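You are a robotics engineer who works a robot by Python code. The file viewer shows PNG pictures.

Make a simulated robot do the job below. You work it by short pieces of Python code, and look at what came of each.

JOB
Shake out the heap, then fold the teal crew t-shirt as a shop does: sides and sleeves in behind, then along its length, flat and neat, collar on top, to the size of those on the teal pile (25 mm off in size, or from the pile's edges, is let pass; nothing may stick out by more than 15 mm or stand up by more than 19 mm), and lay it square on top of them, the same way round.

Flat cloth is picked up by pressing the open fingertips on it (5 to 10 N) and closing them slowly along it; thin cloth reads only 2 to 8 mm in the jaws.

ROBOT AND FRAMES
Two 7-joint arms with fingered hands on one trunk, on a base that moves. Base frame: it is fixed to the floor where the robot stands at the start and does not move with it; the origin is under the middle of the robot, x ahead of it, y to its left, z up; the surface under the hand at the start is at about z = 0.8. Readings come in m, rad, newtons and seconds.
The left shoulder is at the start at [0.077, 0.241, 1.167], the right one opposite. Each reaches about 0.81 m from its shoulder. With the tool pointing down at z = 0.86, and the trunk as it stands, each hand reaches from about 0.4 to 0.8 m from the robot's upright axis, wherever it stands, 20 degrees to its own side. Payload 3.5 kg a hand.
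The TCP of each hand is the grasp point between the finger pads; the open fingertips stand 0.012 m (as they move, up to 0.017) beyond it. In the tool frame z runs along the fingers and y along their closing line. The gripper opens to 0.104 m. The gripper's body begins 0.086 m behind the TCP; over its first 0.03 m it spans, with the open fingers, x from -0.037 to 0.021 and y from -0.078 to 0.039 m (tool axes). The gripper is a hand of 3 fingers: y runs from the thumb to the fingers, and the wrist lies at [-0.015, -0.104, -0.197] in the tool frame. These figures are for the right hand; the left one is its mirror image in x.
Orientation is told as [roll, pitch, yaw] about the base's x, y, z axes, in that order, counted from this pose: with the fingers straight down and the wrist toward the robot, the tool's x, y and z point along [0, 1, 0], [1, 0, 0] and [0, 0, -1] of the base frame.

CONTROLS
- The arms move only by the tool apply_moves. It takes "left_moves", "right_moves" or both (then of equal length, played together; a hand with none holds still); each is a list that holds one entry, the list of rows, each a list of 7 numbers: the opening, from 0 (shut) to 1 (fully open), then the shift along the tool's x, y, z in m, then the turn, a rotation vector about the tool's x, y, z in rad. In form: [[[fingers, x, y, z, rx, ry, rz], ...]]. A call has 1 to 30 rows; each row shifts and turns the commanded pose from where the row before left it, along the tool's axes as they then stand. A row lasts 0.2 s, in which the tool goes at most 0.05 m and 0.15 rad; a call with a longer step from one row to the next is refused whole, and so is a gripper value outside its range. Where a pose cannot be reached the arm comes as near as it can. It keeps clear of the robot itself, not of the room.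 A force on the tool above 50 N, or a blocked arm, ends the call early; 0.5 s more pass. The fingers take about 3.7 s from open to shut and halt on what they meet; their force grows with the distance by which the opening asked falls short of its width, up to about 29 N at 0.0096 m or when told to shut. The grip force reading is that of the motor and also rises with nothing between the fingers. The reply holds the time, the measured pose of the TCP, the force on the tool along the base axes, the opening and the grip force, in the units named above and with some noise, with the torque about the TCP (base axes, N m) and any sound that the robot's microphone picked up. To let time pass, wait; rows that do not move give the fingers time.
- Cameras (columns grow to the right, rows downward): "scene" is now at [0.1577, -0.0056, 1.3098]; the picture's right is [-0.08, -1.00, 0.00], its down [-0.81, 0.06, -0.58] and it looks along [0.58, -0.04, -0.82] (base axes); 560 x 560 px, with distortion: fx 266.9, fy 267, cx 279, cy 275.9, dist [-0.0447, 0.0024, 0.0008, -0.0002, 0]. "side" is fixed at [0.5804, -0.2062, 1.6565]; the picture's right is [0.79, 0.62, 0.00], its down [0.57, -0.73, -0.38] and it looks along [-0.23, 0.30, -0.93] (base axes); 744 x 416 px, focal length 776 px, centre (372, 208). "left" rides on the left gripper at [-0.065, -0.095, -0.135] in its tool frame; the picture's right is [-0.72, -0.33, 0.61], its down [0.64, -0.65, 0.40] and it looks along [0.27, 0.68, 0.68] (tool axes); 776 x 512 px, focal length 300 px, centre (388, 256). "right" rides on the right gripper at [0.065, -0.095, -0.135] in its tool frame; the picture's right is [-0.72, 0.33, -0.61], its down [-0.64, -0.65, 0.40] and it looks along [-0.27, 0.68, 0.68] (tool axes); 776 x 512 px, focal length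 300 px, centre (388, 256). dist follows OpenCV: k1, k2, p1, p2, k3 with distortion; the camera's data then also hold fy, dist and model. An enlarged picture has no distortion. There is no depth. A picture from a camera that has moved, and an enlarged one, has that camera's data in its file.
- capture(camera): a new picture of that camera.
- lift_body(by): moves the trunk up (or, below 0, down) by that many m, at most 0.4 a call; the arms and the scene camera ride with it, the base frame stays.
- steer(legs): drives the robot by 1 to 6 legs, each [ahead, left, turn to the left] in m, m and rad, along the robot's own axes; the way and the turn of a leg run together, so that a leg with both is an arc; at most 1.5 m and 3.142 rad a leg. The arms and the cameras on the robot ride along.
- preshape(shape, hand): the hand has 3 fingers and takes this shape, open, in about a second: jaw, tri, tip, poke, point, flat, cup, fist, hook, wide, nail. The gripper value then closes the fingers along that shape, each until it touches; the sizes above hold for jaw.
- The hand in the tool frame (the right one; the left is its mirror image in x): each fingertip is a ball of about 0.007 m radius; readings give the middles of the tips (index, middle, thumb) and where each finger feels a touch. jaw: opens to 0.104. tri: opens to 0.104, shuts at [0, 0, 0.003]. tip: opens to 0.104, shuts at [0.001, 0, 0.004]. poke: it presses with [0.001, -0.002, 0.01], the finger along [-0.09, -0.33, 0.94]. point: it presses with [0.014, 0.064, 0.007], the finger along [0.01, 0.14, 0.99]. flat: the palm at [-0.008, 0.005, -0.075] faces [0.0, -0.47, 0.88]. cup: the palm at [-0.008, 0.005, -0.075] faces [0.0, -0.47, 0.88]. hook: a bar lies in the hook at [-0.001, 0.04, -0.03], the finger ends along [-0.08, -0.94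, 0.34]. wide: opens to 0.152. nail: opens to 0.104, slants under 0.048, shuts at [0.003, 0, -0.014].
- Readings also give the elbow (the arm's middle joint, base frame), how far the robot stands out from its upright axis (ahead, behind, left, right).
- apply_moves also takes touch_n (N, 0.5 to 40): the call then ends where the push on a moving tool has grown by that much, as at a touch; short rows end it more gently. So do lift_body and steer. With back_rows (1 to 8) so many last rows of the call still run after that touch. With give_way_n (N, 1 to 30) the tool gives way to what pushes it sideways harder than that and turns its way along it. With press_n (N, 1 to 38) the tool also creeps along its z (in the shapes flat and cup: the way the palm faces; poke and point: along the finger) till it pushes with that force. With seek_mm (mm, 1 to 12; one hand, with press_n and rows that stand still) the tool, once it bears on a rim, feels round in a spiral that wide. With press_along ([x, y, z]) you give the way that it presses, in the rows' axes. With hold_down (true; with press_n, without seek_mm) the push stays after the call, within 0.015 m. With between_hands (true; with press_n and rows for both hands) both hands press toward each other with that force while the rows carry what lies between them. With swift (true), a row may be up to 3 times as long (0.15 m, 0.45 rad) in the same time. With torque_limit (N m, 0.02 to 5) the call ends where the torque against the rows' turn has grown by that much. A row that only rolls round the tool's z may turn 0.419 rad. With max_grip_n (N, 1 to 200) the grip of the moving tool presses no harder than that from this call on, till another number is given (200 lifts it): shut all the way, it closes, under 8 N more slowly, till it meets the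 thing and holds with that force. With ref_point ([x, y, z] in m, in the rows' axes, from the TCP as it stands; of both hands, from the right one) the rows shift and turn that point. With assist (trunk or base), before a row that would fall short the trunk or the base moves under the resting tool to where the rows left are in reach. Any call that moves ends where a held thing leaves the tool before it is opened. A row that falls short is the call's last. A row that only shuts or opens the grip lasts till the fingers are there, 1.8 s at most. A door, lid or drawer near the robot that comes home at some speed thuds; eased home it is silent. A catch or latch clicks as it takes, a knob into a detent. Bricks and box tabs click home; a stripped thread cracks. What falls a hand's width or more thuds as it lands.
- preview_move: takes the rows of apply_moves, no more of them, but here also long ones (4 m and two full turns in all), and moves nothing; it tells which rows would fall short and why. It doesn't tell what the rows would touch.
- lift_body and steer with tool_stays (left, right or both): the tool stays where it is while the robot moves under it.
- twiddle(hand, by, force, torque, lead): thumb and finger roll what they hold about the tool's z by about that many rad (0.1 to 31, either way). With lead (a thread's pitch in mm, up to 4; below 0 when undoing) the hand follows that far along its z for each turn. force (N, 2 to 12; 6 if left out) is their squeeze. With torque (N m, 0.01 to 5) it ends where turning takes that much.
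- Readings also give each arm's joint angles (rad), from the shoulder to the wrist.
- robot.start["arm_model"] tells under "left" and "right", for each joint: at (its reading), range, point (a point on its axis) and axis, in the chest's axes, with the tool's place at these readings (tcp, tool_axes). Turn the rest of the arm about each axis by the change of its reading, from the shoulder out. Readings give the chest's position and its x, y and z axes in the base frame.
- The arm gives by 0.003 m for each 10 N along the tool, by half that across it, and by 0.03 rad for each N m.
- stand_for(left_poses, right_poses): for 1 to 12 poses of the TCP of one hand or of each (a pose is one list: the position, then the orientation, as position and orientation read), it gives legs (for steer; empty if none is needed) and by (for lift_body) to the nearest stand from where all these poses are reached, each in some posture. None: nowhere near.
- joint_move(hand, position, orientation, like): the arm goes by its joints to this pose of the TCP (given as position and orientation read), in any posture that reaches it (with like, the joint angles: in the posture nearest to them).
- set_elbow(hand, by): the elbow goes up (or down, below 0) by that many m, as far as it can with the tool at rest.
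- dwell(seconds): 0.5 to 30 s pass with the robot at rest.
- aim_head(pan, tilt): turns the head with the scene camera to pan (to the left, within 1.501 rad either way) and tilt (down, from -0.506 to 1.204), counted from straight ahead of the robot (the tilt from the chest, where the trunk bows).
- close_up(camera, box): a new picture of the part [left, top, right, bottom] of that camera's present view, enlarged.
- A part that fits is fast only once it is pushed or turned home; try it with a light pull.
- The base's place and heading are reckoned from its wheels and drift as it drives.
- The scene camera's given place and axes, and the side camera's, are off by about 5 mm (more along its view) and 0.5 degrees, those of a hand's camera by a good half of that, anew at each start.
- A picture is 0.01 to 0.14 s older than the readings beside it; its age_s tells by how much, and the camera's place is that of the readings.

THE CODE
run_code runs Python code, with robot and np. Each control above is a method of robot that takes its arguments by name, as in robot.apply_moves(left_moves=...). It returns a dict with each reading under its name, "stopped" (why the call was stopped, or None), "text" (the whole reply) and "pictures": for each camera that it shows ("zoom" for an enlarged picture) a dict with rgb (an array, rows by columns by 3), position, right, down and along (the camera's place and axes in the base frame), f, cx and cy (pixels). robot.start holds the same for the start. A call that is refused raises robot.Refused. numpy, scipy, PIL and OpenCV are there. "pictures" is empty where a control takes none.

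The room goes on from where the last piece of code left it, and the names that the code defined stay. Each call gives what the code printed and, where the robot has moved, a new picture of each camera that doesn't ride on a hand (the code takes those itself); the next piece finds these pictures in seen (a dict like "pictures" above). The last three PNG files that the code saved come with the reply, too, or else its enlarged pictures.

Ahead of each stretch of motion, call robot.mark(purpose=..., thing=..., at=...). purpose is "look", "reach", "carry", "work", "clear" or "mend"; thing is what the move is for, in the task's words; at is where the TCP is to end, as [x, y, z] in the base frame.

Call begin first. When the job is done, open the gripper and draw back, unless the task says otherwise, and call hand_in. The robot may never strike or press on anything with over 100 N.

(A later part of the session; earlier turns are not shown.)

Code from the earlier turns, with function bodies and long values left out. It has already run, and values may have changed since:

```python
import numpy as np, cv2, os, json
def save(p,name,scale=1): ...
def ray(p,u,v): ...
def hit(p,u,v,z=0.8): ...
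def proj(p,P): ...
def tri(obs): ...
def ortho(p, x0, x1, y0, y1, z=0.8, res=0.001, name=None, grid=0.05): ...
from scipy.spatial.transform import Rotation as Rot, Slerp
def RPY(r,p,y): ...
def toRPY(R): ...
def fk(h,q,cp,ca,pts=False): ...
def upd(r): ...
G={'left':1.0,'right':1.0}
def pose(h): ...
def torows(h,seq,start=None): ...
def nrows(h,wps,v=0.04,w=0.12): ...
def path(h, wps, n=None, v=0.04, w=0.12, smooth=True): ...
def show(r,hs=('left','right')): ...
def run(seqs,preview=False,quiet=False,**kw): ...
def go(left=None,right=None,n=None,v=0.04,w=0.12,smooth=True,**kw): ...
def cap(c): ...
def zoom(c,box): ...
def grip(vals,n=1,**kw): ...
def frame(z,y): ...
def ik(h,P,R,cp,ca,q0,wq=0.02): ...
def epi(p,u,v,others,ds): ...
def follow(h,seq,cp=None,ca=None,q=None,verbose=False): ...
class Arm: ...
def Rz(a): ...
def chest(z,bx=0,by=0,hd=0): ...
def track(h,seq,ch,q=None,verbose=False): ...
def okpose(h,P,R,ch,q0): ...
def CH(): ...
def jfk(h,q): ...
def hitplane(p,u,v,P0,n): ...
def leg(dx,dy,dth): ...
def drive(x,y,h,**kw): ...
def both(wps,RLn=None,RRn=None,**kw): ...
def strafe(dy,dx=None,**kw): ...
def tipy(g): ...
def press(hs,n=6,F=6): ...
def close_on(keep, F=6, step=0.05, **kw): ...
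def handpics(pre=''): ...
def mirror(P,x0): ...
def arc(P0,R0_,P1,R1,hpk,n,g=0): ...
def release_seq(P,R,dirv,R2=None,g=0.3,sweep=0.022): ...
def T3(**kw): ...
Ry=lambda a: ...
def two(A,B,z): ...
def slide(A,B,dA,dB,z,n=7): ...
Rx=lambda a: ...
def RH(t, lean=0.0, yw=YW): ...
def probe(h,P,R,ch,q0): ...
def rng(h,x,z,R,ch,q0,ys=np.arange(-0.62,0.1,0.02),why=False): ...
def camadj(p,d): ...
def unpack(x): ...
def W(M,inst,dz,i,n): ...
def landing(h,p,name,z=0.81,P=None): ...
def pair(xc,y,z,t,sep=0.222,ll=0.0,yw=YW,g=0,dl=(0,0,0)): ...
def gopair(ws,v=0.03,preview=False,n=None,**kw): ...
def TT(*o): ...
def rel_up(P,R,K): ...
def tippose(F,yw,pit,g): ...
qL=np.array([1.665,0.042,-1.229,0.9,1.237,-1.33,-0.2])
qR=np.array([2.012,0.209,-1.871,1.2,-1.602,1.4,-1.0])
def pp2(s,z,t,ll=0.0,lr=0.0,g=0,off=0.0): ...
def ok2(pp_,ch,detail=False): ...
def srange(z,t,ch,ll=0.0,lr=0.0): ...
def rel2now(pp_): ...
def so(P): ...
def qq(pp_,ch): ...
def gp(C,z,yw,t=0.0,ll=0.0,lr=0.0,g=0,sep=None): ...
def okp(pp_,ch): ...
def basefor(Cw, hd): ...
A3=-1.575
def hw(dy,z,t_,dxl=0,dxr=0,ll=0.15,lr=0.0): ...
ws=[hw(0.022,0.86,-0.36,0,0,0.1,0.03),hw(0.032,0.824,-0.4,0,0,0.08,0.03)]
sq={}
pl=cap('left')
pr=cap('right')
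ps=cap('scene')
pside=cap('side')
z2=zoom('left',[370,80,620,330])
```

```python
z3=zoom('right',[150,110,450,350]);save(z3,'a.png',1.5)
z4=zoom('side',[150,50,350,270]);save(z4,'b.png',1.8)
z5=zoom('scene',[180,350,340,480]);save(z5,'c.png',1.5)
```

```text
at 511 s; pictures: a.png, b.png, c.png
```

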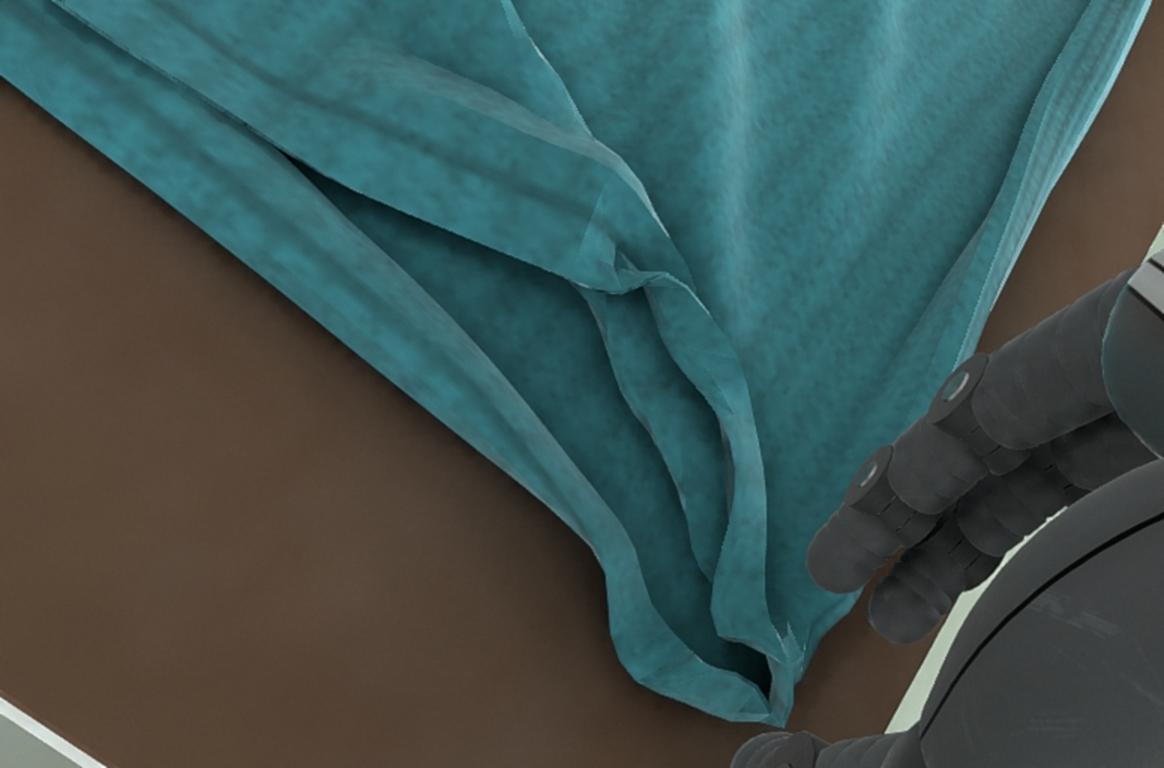

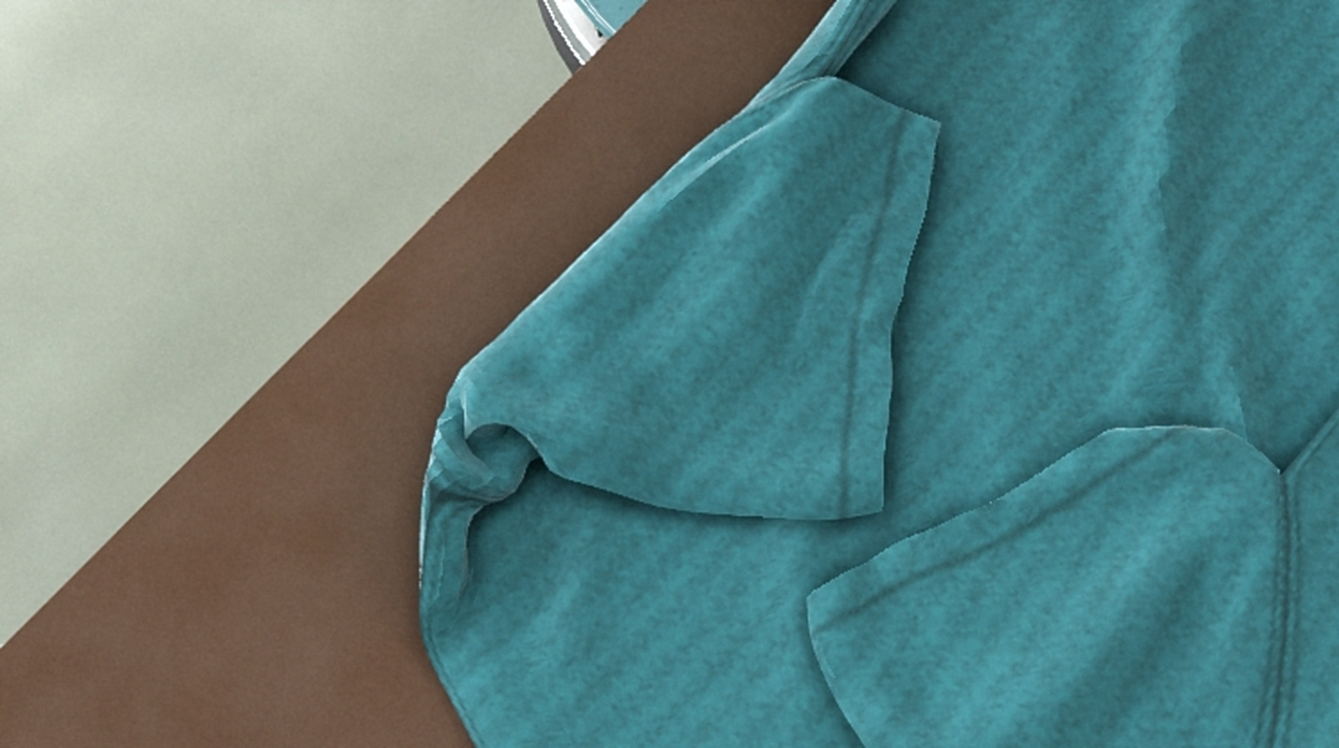

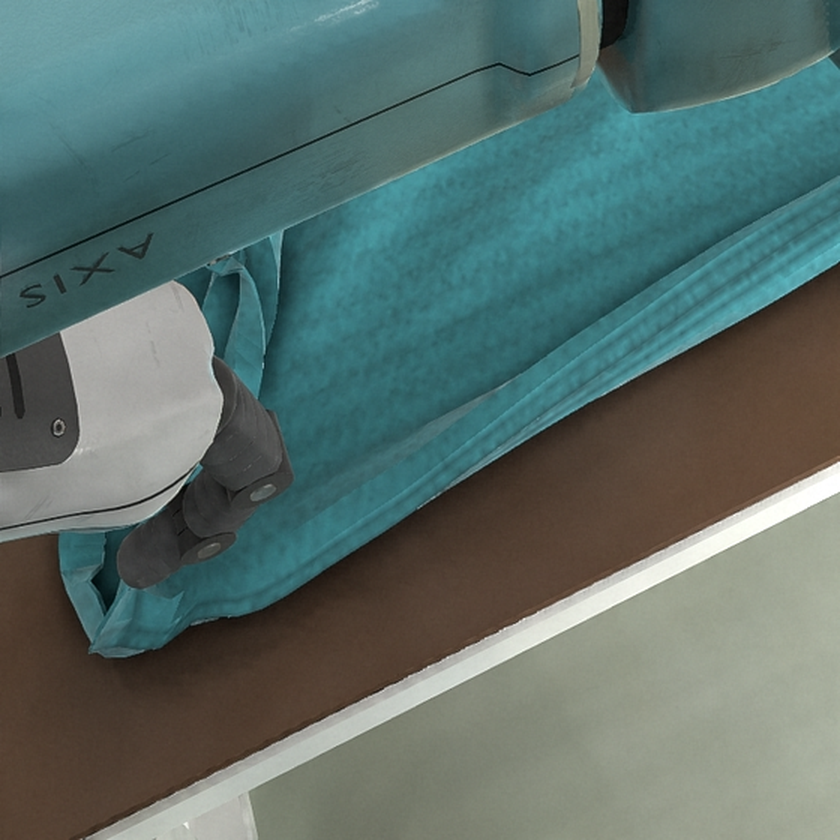

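```python
def pq(h,P,R,ch):
    q,e,w,m=probe(h,P,R,ch,qL if h=='left' else qR);return (float(q[3].round(2)),round(float(e),4),round(float(m),2),float(w[0].round(2)))
for bx,by,hd in ((-0.2,0.26,0.0),(-0.24,0.26,0.0),(-0.22,0.3,-0.15),(-0.26,0.3,-0.1)):
    ch=chest(1.11,bx,by,hd);print(bx,by,hd)
    print('  L',[pq('left',[x,y,z],RPY(0,p_,yw),ch) for x,y,z,p_,yw in ((0.478,0.415,0.82,-0.1,-0.3),(0.40,0.49,0.82,0,-0.3),(0.265,0.53,0.82,0,-0.3),(0.16,0.50,0.81,0,0),(0.16,0.50,0.81,0,-0.4),(0.25,0.5,0.9,0,0),(0.34,0.5,0.82,0,0))])
    print('  R',[pq('right',[x,y,z],RPY(0,p_,yw),ch) for x,y,z,p_,yw in ((0.25,0.07,0.81,0,0),(0.25,0.07,0.81,0,0.25),(0.33,0.05,0.88,0,0.1),(0.42,0.02,0.82,0,0.1))])
print(RPY(0,0.3,0)[:,2])
```

```text
-0.2 0.26 0.0
  L [(1.44, 0.0, 0.98, 0.49), (1.76, 0.0, 0.75, 0.43), (2.29, 0.0003, 0.22, 0.3), (2.46, 0.0578, 0.05, 0.26), (2.46, 0.0386, 0.05, 0.25), (2.46, 0.0035, 0.05, 0.26), (2.07, 0.0001, 0.44, 0.36)]
  R [(2.4, 0.0001, 0.11, 0.28), (2.38, 0.0001, 0.13, 0.29), (2.15, 0.0003, 0.36, 0.34), (1.71, 0.0002, 0.57, 0.44)]
-0.24 0.26 0.0
  L [(1.19, 0.0, 0.87, 0.53), (1.56, 0.0, 0.95, 0.47), (2.14, 0.0001, 0.37, 0.34), (2.46, 0.0271, 0.05, 0.26), (2.46, 0.0104, 0.05, 0.26), (2.33, 0.0, 0.19, 0.3), (1.9, 0.0, 0.61, 0.4)]
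  R [(2.25, 0.0001, 0.26, 0.32), (2.23, 0.0001, 0.28, 0.32), (1.98, 0.0002, 0.53, 0.38), (1.5, 0.0001, 0.59, 0.48)]
-0.22 0.3 -0.15
  L [(1.51, 0.0, 1.0, 0.48), (1.84, 0.0, 0.67, 0.41), (2.37, 0.0, 0.14, 0.28), (2.46, 0.0698, 0.05, 0.26), (2.46, 0.0536, 0.05, 0.24), (2.46, 0.0153, 0.05, 0.26), (2.14, 0.0001, 0.38, 0.35)]
  R [(2.2, 0.0001, 0.32, 0.33), (2.17, 0.0001, 0.35, 0.34), (1.9, 0.0001, 0.61, 0.4), (1.39, 0.0002, 0.6, 0.5)]
-0.26 0.3 -0.1
  L [(1.19, 0.0, 0.91, 0.53), (1.59, 0.0, 0.92, 0.46), (2.18, 0.0001, 0.33, 0.33), (2.46, 0.03, 0.05, 0.26), (2.46, 0.0172, 0.05, 0.26), (2.34, 0.0, 0.17, 0.29), (1.92, 0.0001, 0.59, 0.4)]
  R [(2.09, 0.0, 0.43, 0.36), (2.06, 0.0, 0.46, 0.37), (1.77, 0.0001, 0.62, 0.43), (1.21, 0.0001, 0.52, 0.53)]
[-0.2955  0.     -0.9553]
at 511 s; pictures: none, as the robot has not moved
```

```python
for bx,by,hd in ((-0.27,0.2,0.0),(-0.25,0.16,0.0),(-0.26,0.2,0.1),(-0.28,0.24,0.0)):
    ch=chest(1.11,bx,by,hd);print(bx,by,hd)
    print('  L',[pq('left',[x,y,z],RPY(0,p_,yw),ch) for x,y,z,p_,yw in ((0.478,0.415,0.82,-0.2,-0.0),(0.40,0.49,0.82,-0.1,-0.0),(0.265,0.53,0.82,0,-0.3),(0.155,0.50,0.81,0,0),(0.155,0.50,0.81,0,-0.4),(0.25,0.5,0.9,0,0),(0.34,0.5,0.82,0,0))])
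    print('  R',[pq('right',[x,y,z],RPY(0,p_,yw),ch) for x,y,z,p_,yw in ((0.25,0.07,0.81,0,0),(0.25,0.07,0.81,0,0.25),(0.33,0.05,0.88,0,0.1),(0.42,0.02,0.82,0,0.1))])
```

```text
-0.27 0.2 0.0
  L [(1.16, 0.0, 0.9, 0.54), (1.52, 0.0, 0.99, 0.47), (1.95, 0.0, 0.56, 0.37), (2.45, 0.0, 0.06, 0.25), (2.35, 0.0001, 0.16, 0.27), (2.17, 0.0001, 0.34, 0.33), (1.73, 0.0, 0.78, 0.43)]
  R [(2.09, 0.0, 0.42, 0.35), (2.09, 0.0, 0.43, 0.35), (1.82, 0.0001, 0.62, 0.41), (1.32, 0.0001, 0.61, 0.51)]
-0.25 0.16 0.0
  L [(1.29, 0.0, 1.04, 0.52), (1.59, 0.0, 0.93, 0.46), (1.95, 0.0, 0.56, 0.35), (2.46, 0.0001, 0.05, 0.24), (2.34, 0.0001, 0.17, 0.25), (2.2, 0.0001, 0.31, 0.31), (1.78, 0.0, 0.73, 0.41)]
  R [(2.11, 0.0, 0.41, 0.33), (2.12, 0.0, 0.39, 0.33), (1.87, 0.0002, 0.61, 0.39), (1.41, 0.0001, 0.6, 0.49)]
-0.26 0.2 0.1
  L [(1.05, 0.0, 0.74, 0.55), (1.45, 0.0, 1.0, 0.49), (1.9, 0.0, 0.61, 0.39), (2.41, 0.0, 0.1, 0.27), (2.32, 0.0003, 0.2, 0.29), (2.12, 0.0001, 0.39, 0.35), (1.67, 0.0, 0.84, 0.45)]
  R [(2.23, 0.0, 0.28, 0.32), (2.23, 0.0001, 0.29, 0.33), (1.98, 0.0002, 0.53, 0.38), (1.52, 0.0001, 0.59, 0.48)]
-0.28 0.24 0.0
  L [(1.07, 0.0, 0.79, 0.55), (1.49, 0.0, 0.96, 0.48), (1.96, 0.0, 0.55, 0.38), (2.45, 0.0, 0.06, 0.26), (2.37, 0.0, 0.14, 0.28), (2.16, 0.0001, 0.36, 0.34), (1.71, 0.0, 0.8, 0.44)]
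  R [(2.09, 0.0, 0.43, 0.36), (2.07, 0.0, 0.44, 0.36), (1.8, 0.0001, 0.62, 0.42), (1.26, 0.0002, 0.62, 0.52)]
at 511 s; pictures: none, as the robot has not moved
```

```python
robot.mark(purpose='mend',thing='teal t-shirt: turned-over corner of the far flap at the hem',at=[0.478,0.415,0.82])
drive(-0.285,0.21,0.02)
Lh=(np.array([0.46,0.42,0.885]),RPY(0,-0.15,-0.2),0.0);Rh=(np.array([0.24,0.06,0.92]),RPY(0,0,0.0),0.45)
for h,w in (('left',Lh),('right',Rh)):
    n=int(np.ceil(max(nrows('left',[Lh]),nrows('right',[Rh]))));print(h,pose(h)[0],n,track(h,path(h,[w],n),CH()))
go(left=[Lh],right=[Rh],preview=True)
```

```text
t 513.3 stopped: None
left [0.3169, 0.4841, 0.8737] [0.078, 0.202, -1.101] F [-0.4, 0.3, 0.4] w 0.0285 gf 0.0 q [1.173, 0.511, -0.466, 1.363, 1.049, -1.703, -0.731]
right [0.0175, 0.3426, 0.8655] [0.03, 0.208, -1.103] F [-0.4, -0.6, 0.1] w 0.0322 gf 0.0 q [1.693, -0.408, -1.607, 1.637, -1.676, 2.018, 0.03]
  > stops so far: 2
base [-0.284, 0.2156, 0.006] [0.65, 0.24, 0.45, 0.31]
left [0.3169 0.4841 0.8737] 10 (array([ 1.306 ,  0.3278, -0.6614,  1.0875,  0.6309, -1.1276,  0.1947]), np.float64(0.00015007045867325802), np.float64(0.729189412730382))
right [0.0175 0.3426 0.8655] 10 (array([ 2.1397,  0.7796, -1.9404,  2.1435, -2.0868,  1.2318, -1.6362]), np.float64(0.00029039135280509143), np.float64(0.36981583872531765))
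preview 10 rows: every row is in reach
left fingertips at the last pose, as now bent (base frame): [[0.482, 0.409, 0.884], [0.485, 0.426, 0.884], [0.437, 0.424, 0.878]]
right fingertips at the last pose, as now bent (base frame): [[0.261, 0.065, 0.916], [0.262, 0.048, 0.916], [0.216, 0.059, 0.917]]
at 513 s; pictures: scene, side
```

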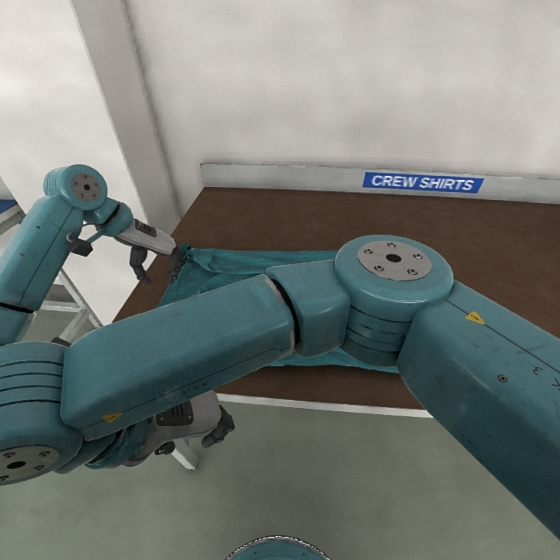

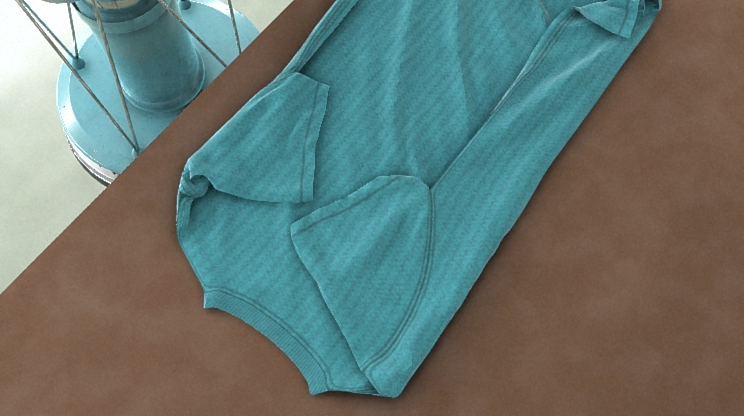

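```python
def thumbpose(T,yw,pit,g):
    R=RPY(0,pit,yw);return (np.array(T,float)-R@np.array([0,-tipy(g)-0.001,0.0025]),R,g)
Lh=thumbpose([0.465,0.42,0.87],-0.25,-0.35,0.5);Rh=(np.array([0.22,0.04,0.92]),RPY(0,0,0.0),0.45)
print(track('left',path('left',[Lh],10),CH()))
r=go(left=[Lh],right=[Rh])
pl=cap('left');pr=cap('right');ps=cap('scene')
save(pl,'a.png',1.3);ortho(pl,0.25,0.56,0.28,0.58,z=0.815,res=0.0004,name='b.png',grid=0.02);save(pr,'c.png',1.3)
```

```text
(array([ 1.2414,  0.2703, -0.5449,  1.0151,  0.5843, -0.8747,  0.0495]), np.float64(0.00014038860146387623), np.float64(0.6717543000199127))
t 515.8 stopped: None
left [0.4943, 0.4115, 0.8838] [0.003, -0.347, -0.249] F [-0.1, 0.6, -0.3] w 0.0503 gf 0.1 q [1.199, 0.187, -0.367, 1.012, 0.478, -0.923, -0.054]
right [0.2198, 0.0394, 0.9209] [0.002, -0.003, 0.002] F [-0.7, -0.4, 0.0] w 0.0462 gf 0.0 q [2.173, 0.871, -1.976, 2.239, -2.107, 1.23, -1.632]
  > left joints allow a turn about the tool's z of: [0.524, -1.396]
  > right joints allow a turn about the tool's z of: [5.236, -0.873]
  > stops so far: 2
at 516 s; pictures: scene, side, a.png, b.png, c.png
```

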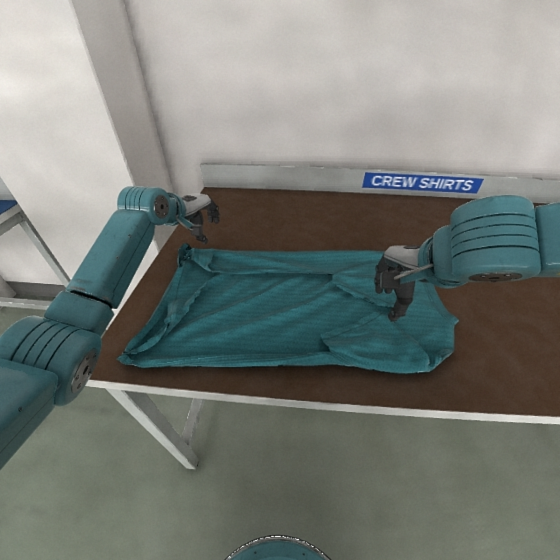

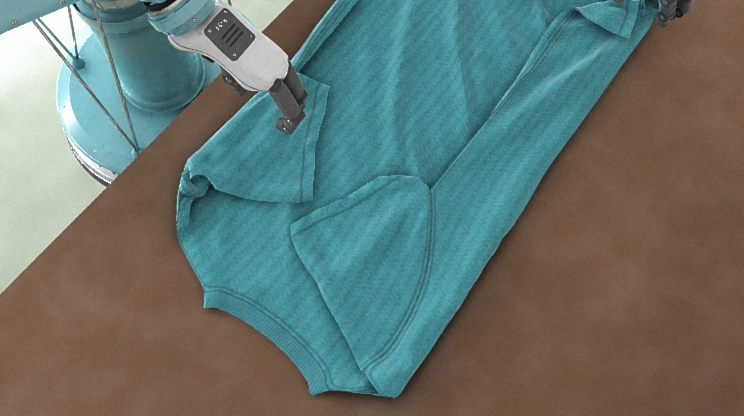

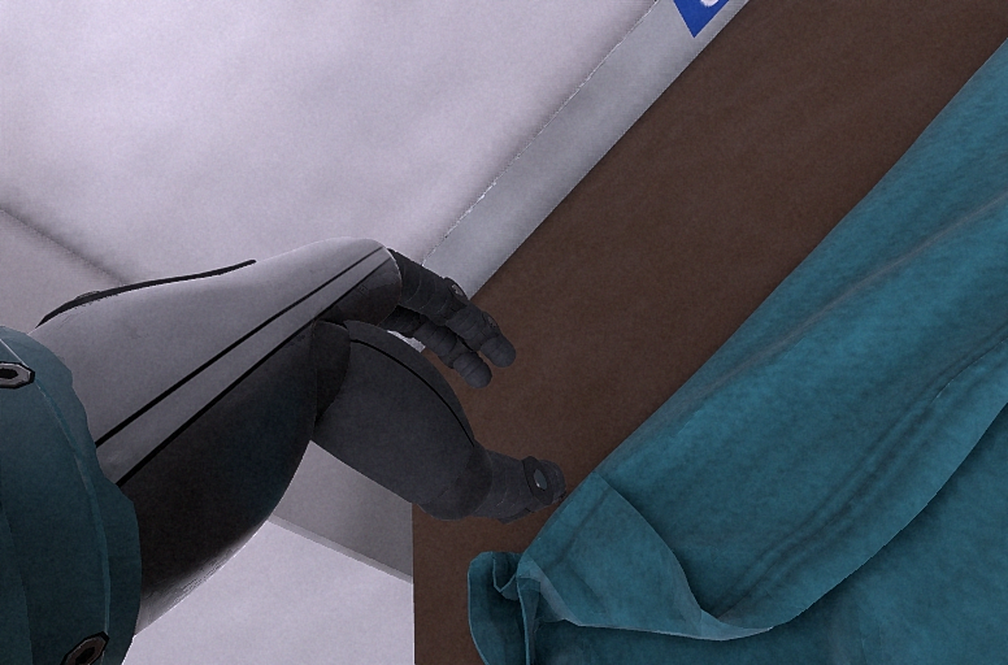

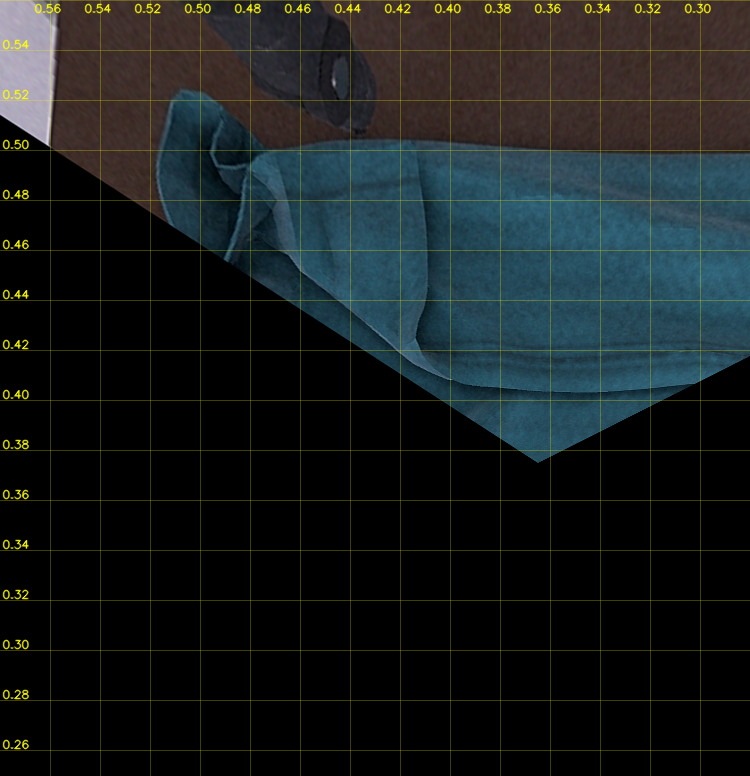

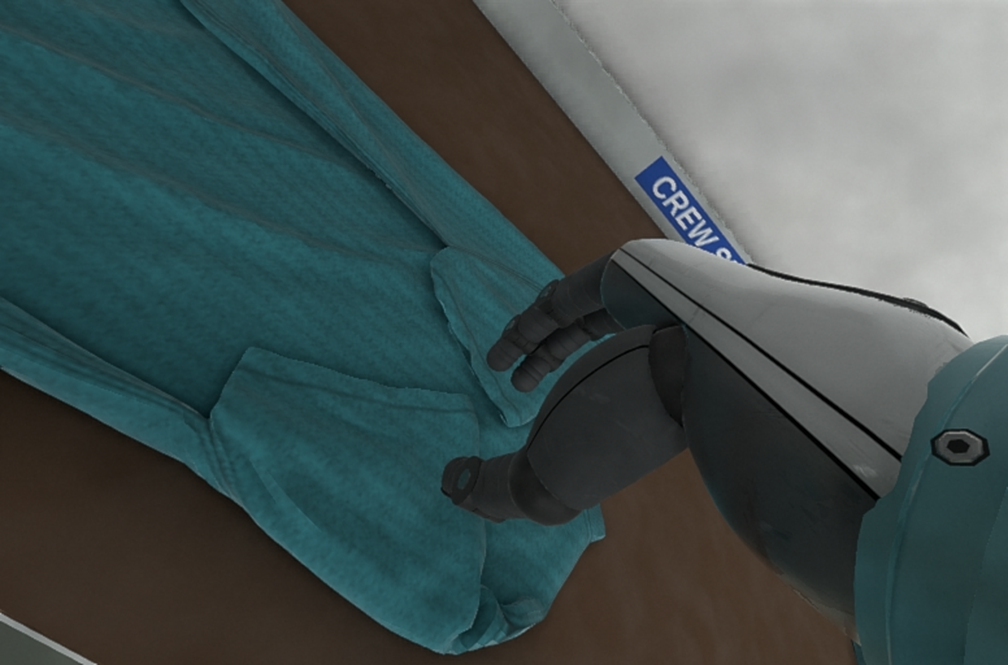

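```python
z1=zoom('scene',[160,225,250,315]);save(z1,'a.png',1.5)
z2=zoom('scene',[105,270,215,380]);save(z2,'b.png',1.5)
```

```text
at 516 s; pictures: a.png, b.png
```

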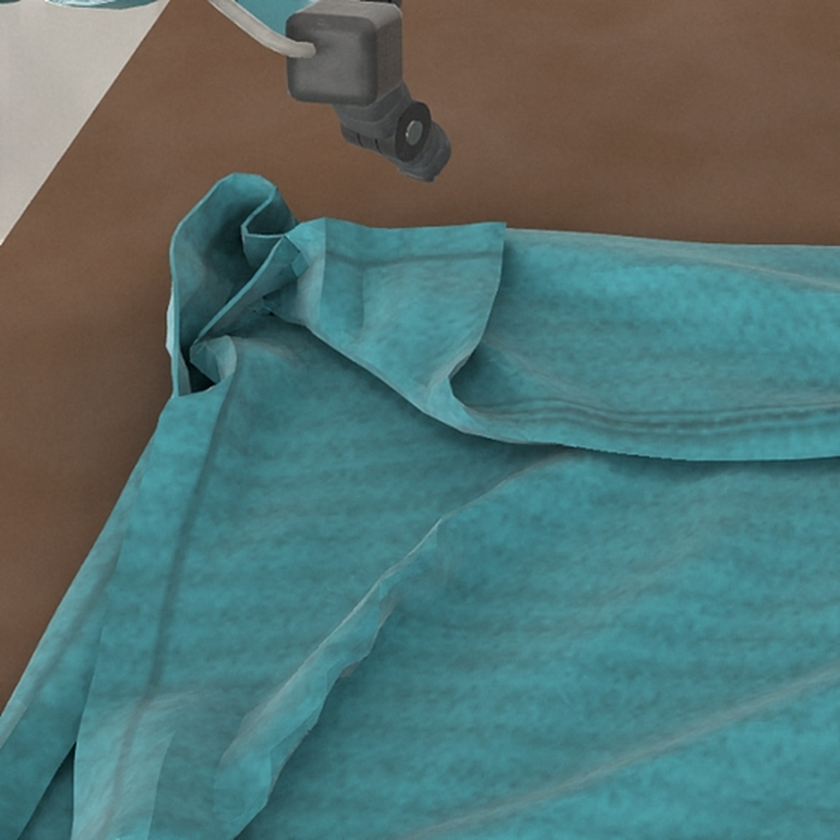

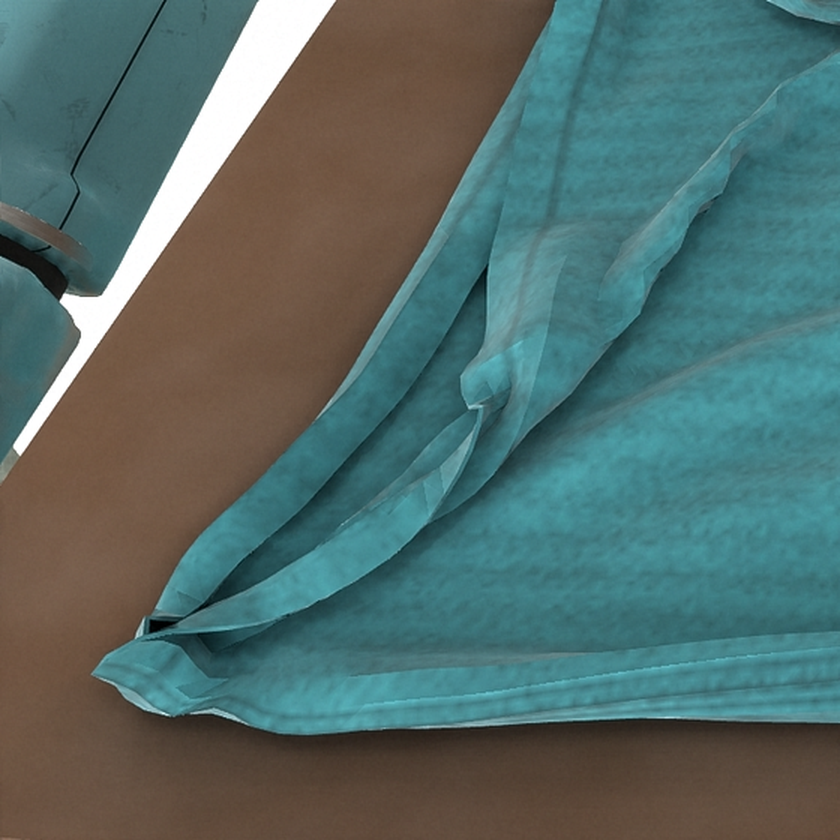

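```python
X,res=TT((z1,1.5,505,223),(pl,1.3,598,474));print(X,res)
X2,res=TT((z1,1.5,448,378),(pl,1.3,702,610));print(X2,res)
def tstroke(pts,yw,pit,g,h='left'): return [thumbpose(p,yw,pit,g) for p in pts]
S=np.array([X[0]-0.013,X[1]+0.011,0]);E=np.array([0.405,0.482,0])
pts=[S+[0,0,0.84],S+[0,0,0.823],S+[0,0,0.8155]]+[S+(E-S)*k/7+[0,0,0.8155-0.002*k/7] for k in range(1,8)]+[E+[-0.006,0.007,0.818],E+[-0.012,0.016,0.828],E+[-0.03,0.016,0.855],E+[-0.06,0.0,0.875]]
seq=tstroke(pts,-0.25,-0.35,0.5);print(track('left',seq,CH()))
r=run({'left':seq})
pl=cap('left');z1=zoom('scene',[130,225,250,345]);save(z1,'a.png',1.5);save(pl,'b.png',1.3)
```

```text
[0.5031 0.4127 0.813 ] [0.0018 0.0018]
[0.4217 0.4112 0.822 ] [0.0014 0.0014]
(array([ 0.8386,  0.5233, -0.3016,  1.7197,  0.5992, -1.1471,  0.1275]), np.float64(8.772508143365996e-05), np.float64(0.7935682620987412))
t 519.2 stopped: None
left [0.376, 0.4749, 0.8888] [0.0, -0.354, -0.25] F [0.6, 0.5, 0.0] w 0.0518 gf 0.1 q [0.817, 0.466, -0.234, 1.717, 0.572, -1.175, 0.065]
  > left joints allow a turn about the tool's z of: [1.92, -2.793]
  > stops so far: 2
at 519 s; pictures: scene, side, a.png, b.png
```

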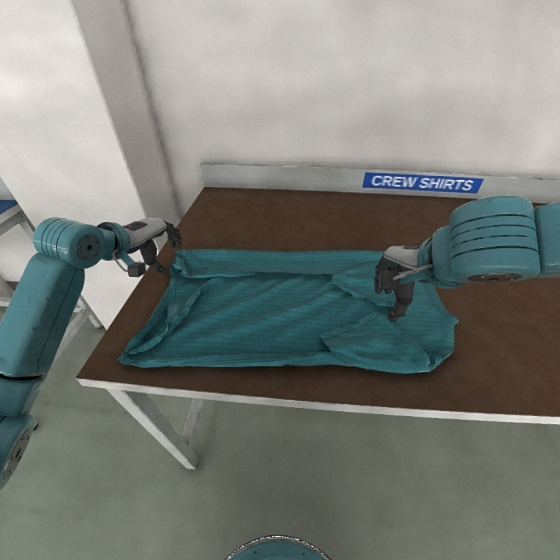

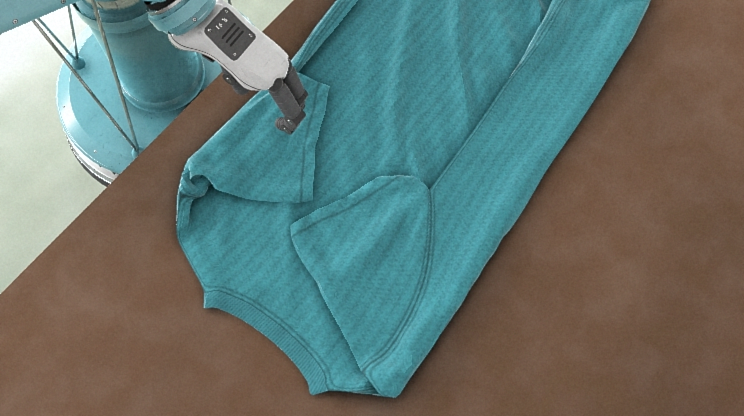

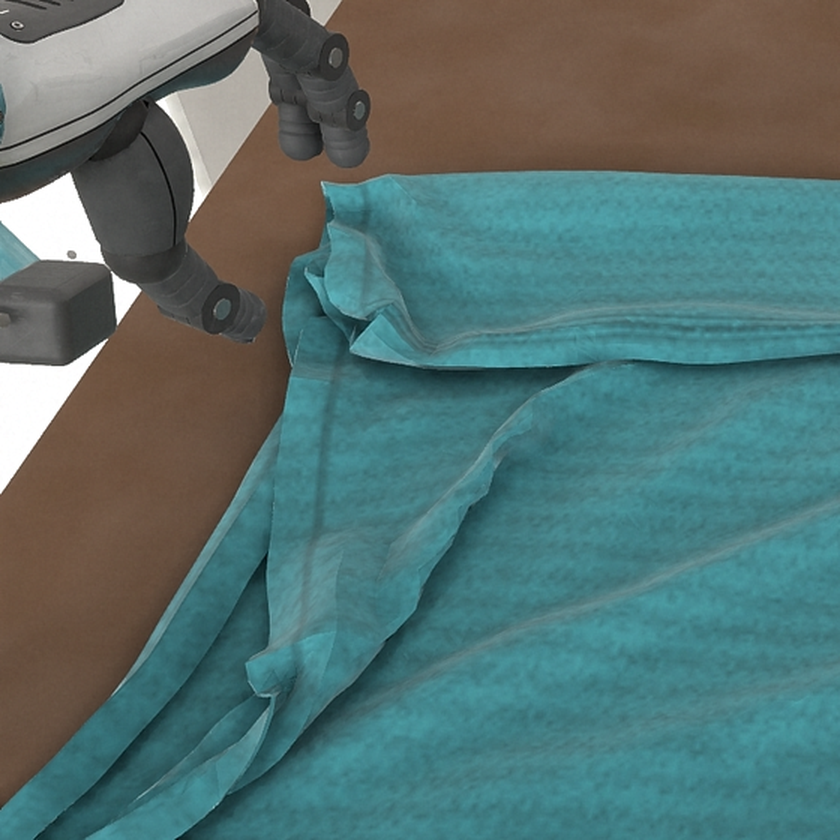

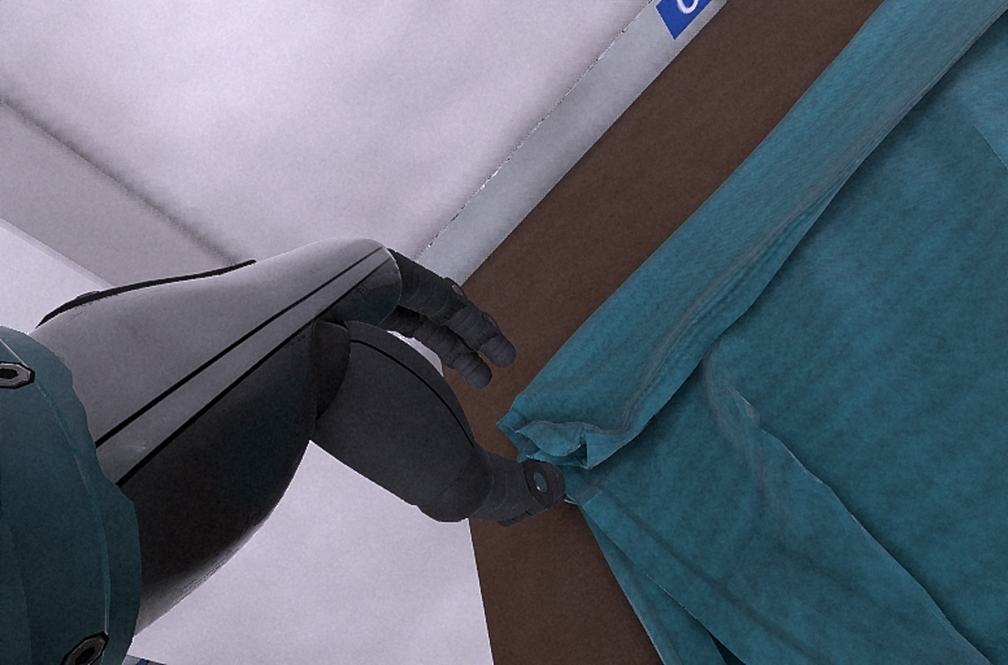

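```python
z1=zoom('scene',[105,235,245,375])
ortho(z1,0.12,0.54,0.30,0.58,z=0.812,res=0.0005,name='a.png',grid=0.02);ortho(pl,0.12,0.54,0.30,0.58,z=0.812,res=0.0005,name='b.png',grid=0.02)
```

```text
at 519 s; pictures: a.png, b.png
```

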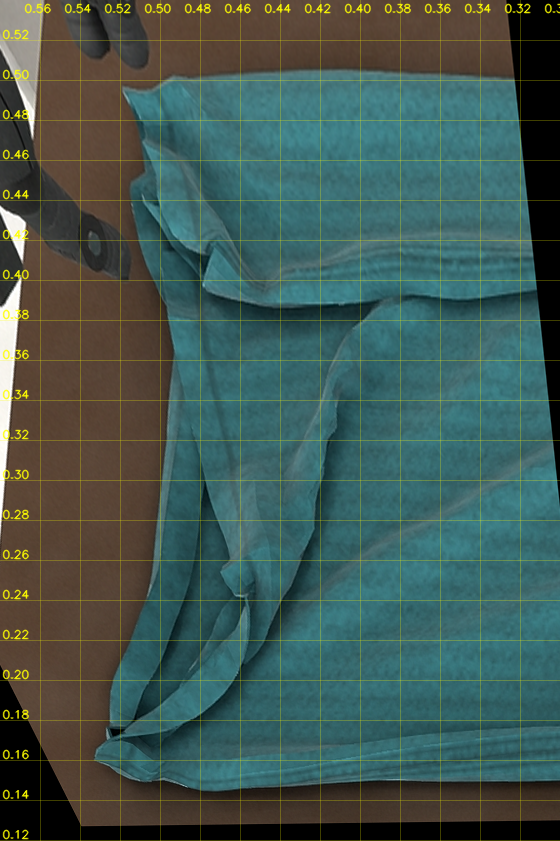

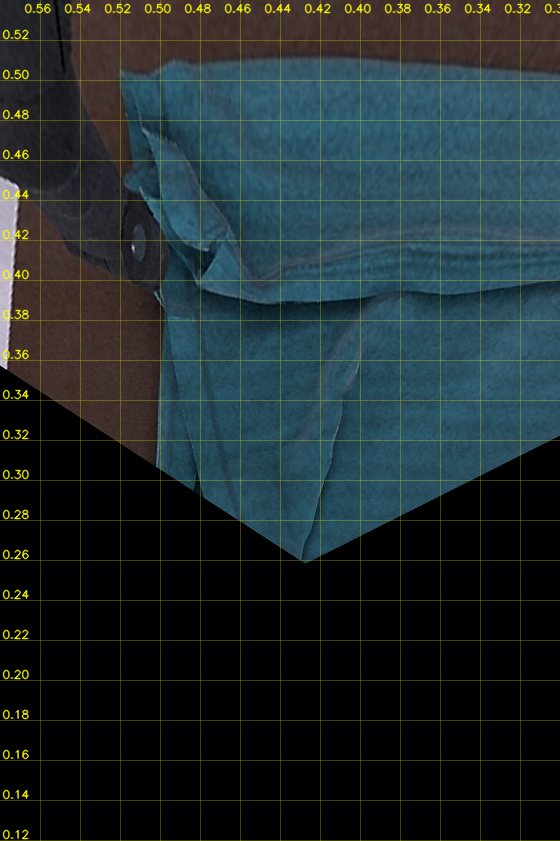

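```python
robot.mark(purpose='mend',thing='teal t-shirt: smooth the hem',at=[0.25,0.54,0.825])
p1=[[0.385,0.445,0.855],[0.412,0.432,0.835],[0.413,0.44,0.822],[0.413,0.455,0.8195],[0.413,0.47,0.819],[0.413,0.485,0.8185],[0.413,0.50,0.818],[0.413,0.515,0.818],[0.41,0.53,0.825],[0.39,0.53,0.85]]
seq=tstroke(p1,-0.25,-0.35,0.5)
R0=RPY(0,0,-0.05)
mid=[(np.array([0.375,0.51,0.875]),RPY(0,-0.27,-0.2),0.52),(np.array([0.335,0.485,0.872]),RPY(0,-0.18,-0.15),0.53),(np.array([0.298,0.462,0.862]),RPY(0,-0.09,-0.1),0.55),(np.array([0.265,0.449,0.846]),R0,0.55),(np.array([0.253,0.446,0.828]),R0,0.55)]
p2=[(0.447,0.8175),(0.457,0.817),(0.468,0.817),(0.479,0.817),(0.49,0.818),(0.502,0.8195),(0.515,0.8195),(0.528,0.8195),(0.54,0.823),(0.545,0.845)]
seq+=mid+[(np.array([0.252,y,z]),R0,0.55) for y,z in p2]+[(np.array([0.235,0.535,0.875]),RPY(0,0,-0.15),0.5)]
print(len(seq),track('left',seq,CH()))
r=run({'left':seq})
pl=cap('left');z1=zoom('scene',[105,235,245,375]);save(z1,'a.png',1.5);save(pl,'b.png',1.3)
```

```text
26 (array([ 0.7931,  1.0484, -0.4692,  2.0749,  0.928 , -1.3586,  0.5295]), np.float64(0.000244697204829487), np.float64(0.438381746089612))
Traceback (most recent call last):
  File "code234", line 9, in <module>
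    r=run({'left':seq})
  File "code7", line 50, in run
    r=upd(robot.apply_moves(**a,**kw))
          ~~~~~~~~~~~~~~~~~^^^^^^^^^^
Refused: row 1 steps farther than a row can; nothing moved
at 519 s; pictures: scene, side
```

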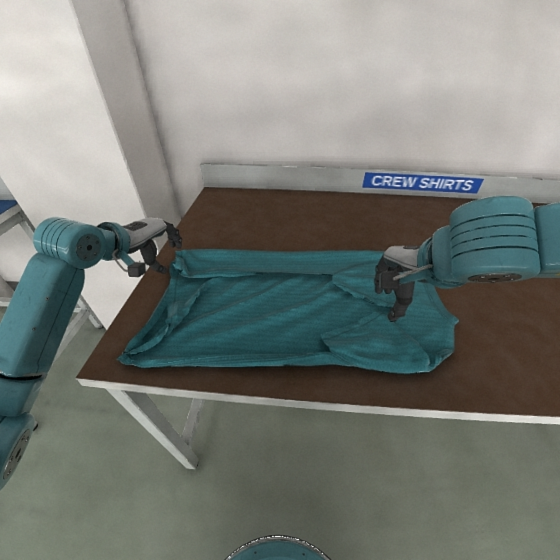

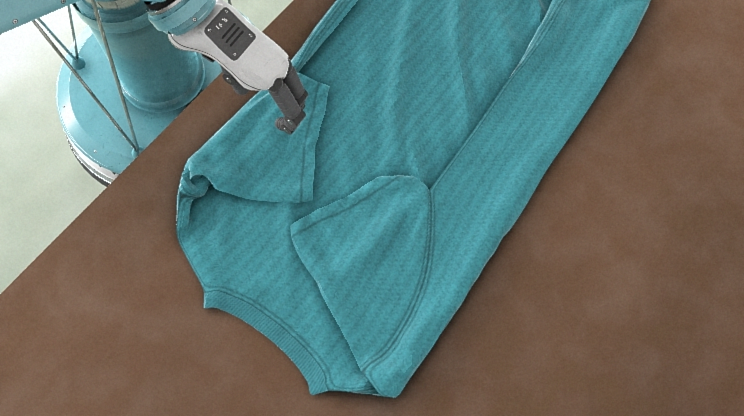

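```python
def dens(seqs,v=0.045,w=0.13):
    # subdivide steps that are too long, keeping both hands in step
    cur={h:(*pose(h),G[h]) for h in seqs};out={h:[] for h in seqs};n=len(next(iter(seqs.values())))
    for i in range(n):
        k=1
        for h in seqs:
            P,R,g=seqs[h][i];k=max(k,int(np.ceil(np.linalg.norm(P-cur[h][0])/v)),int(np.ceil(Rot.from_matrix(cur[h][1].T@R).magnitude()/w)))
        for h in seqs:
            P,R,g=seqs[h][i];P0,R0_,g0=cur[h];sl=Slerp([0,1],Rot.from_matrix([R0_,R]))
            out[h]+=[(P0+(P-P0)*j/k,sl(j/k).as_matrix(),g0+(g-g0)*j/k) for j in range(1,k+1)];cur[h]=(np.array(P,float),R,g)
    return out
sq=dens({'left':seq});print(len(sq['left']))
r=run(sq)
pl=cap('left');z1=zoom('scene',[105,235,245,375]);save(z1,'a.png',1.5);save(pl,'b.png',1.3)
```

```text
29
t 525.5 stopped: None
left [0.2352, 0.5355, 0.8755] [0.002, 0.003, -0.15] F [-0.1, 0.0, -0.2] w 0.0503 gf 0.0 q [0.642, 0.714, -0.112, 2.072, 0.752, -1.644, 0.279]
  > left joints allow a turn about the tool's z of: [3.316, -0.698]
  > stops so far: 2
at 525 s; pictures: scene, side, a.png, b.png
```

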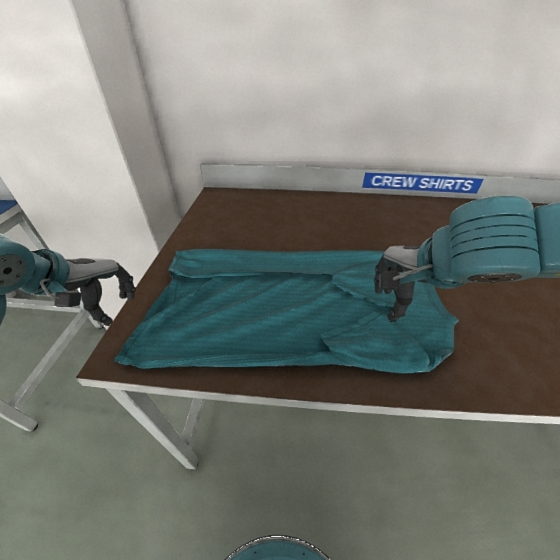

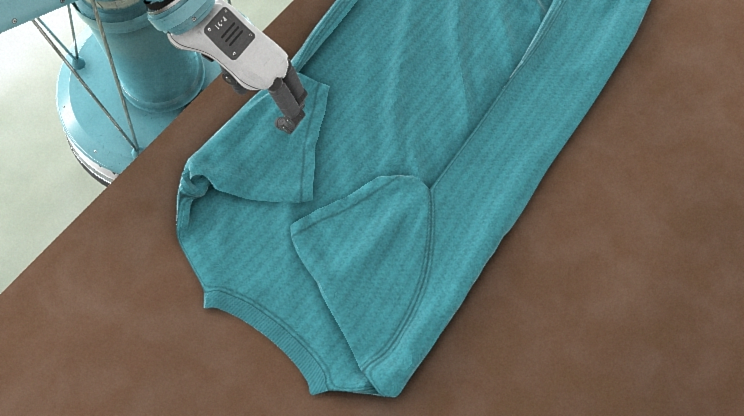

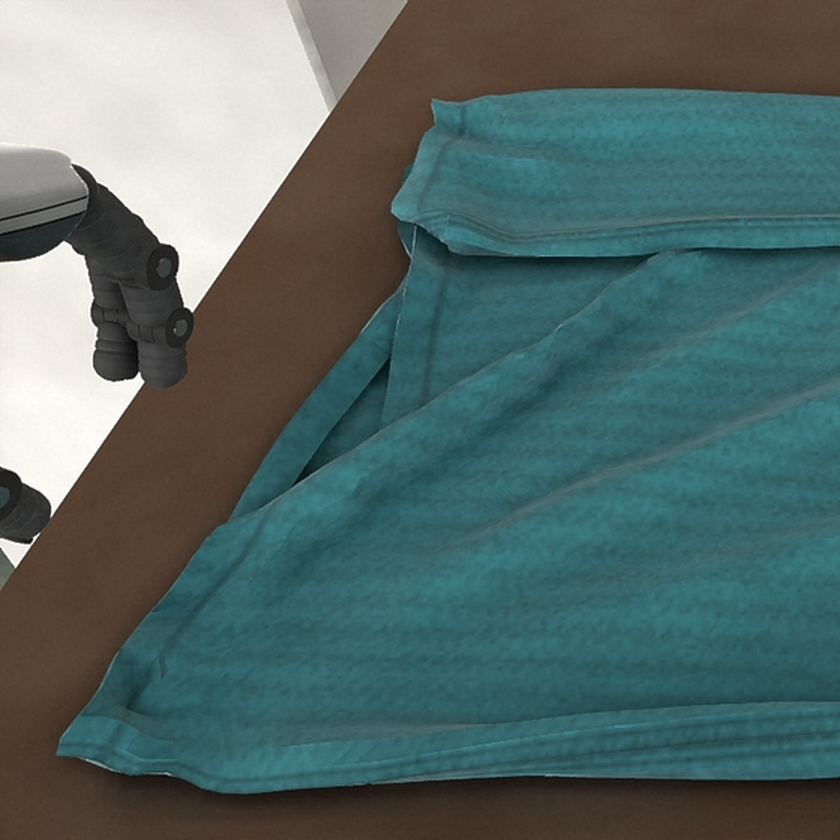

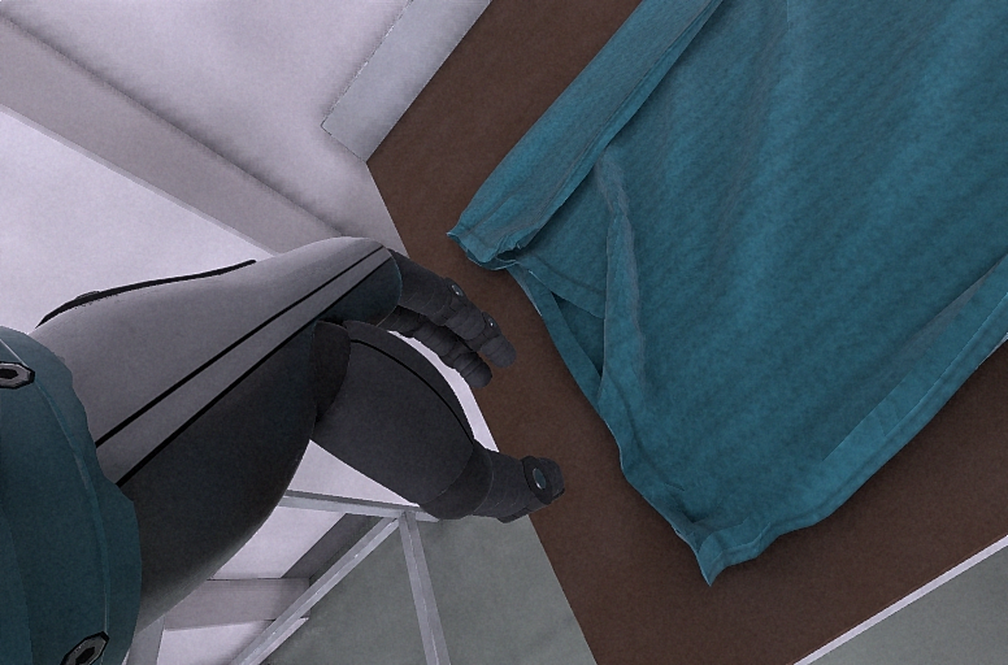

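```python
ps=cap('scene');pr=cap('right');pside=cap('side')
z1=zoom('scene',[100,130,470,500])
ortho(z1,0.08,0.58,-0.22,0.58,z=0.81,res=0.0007,name='a.png');ortho(pr,0.08,0.58,-0.22,0.58,z=0.81,res=0.0007,name='b.png');ortho(pl,0.08,0.58,-0.22,0.58,z=0.81,res=0.0007,name='c.png')
```

```text
at 525 s; pictures: a.png, b.png, c.png
```

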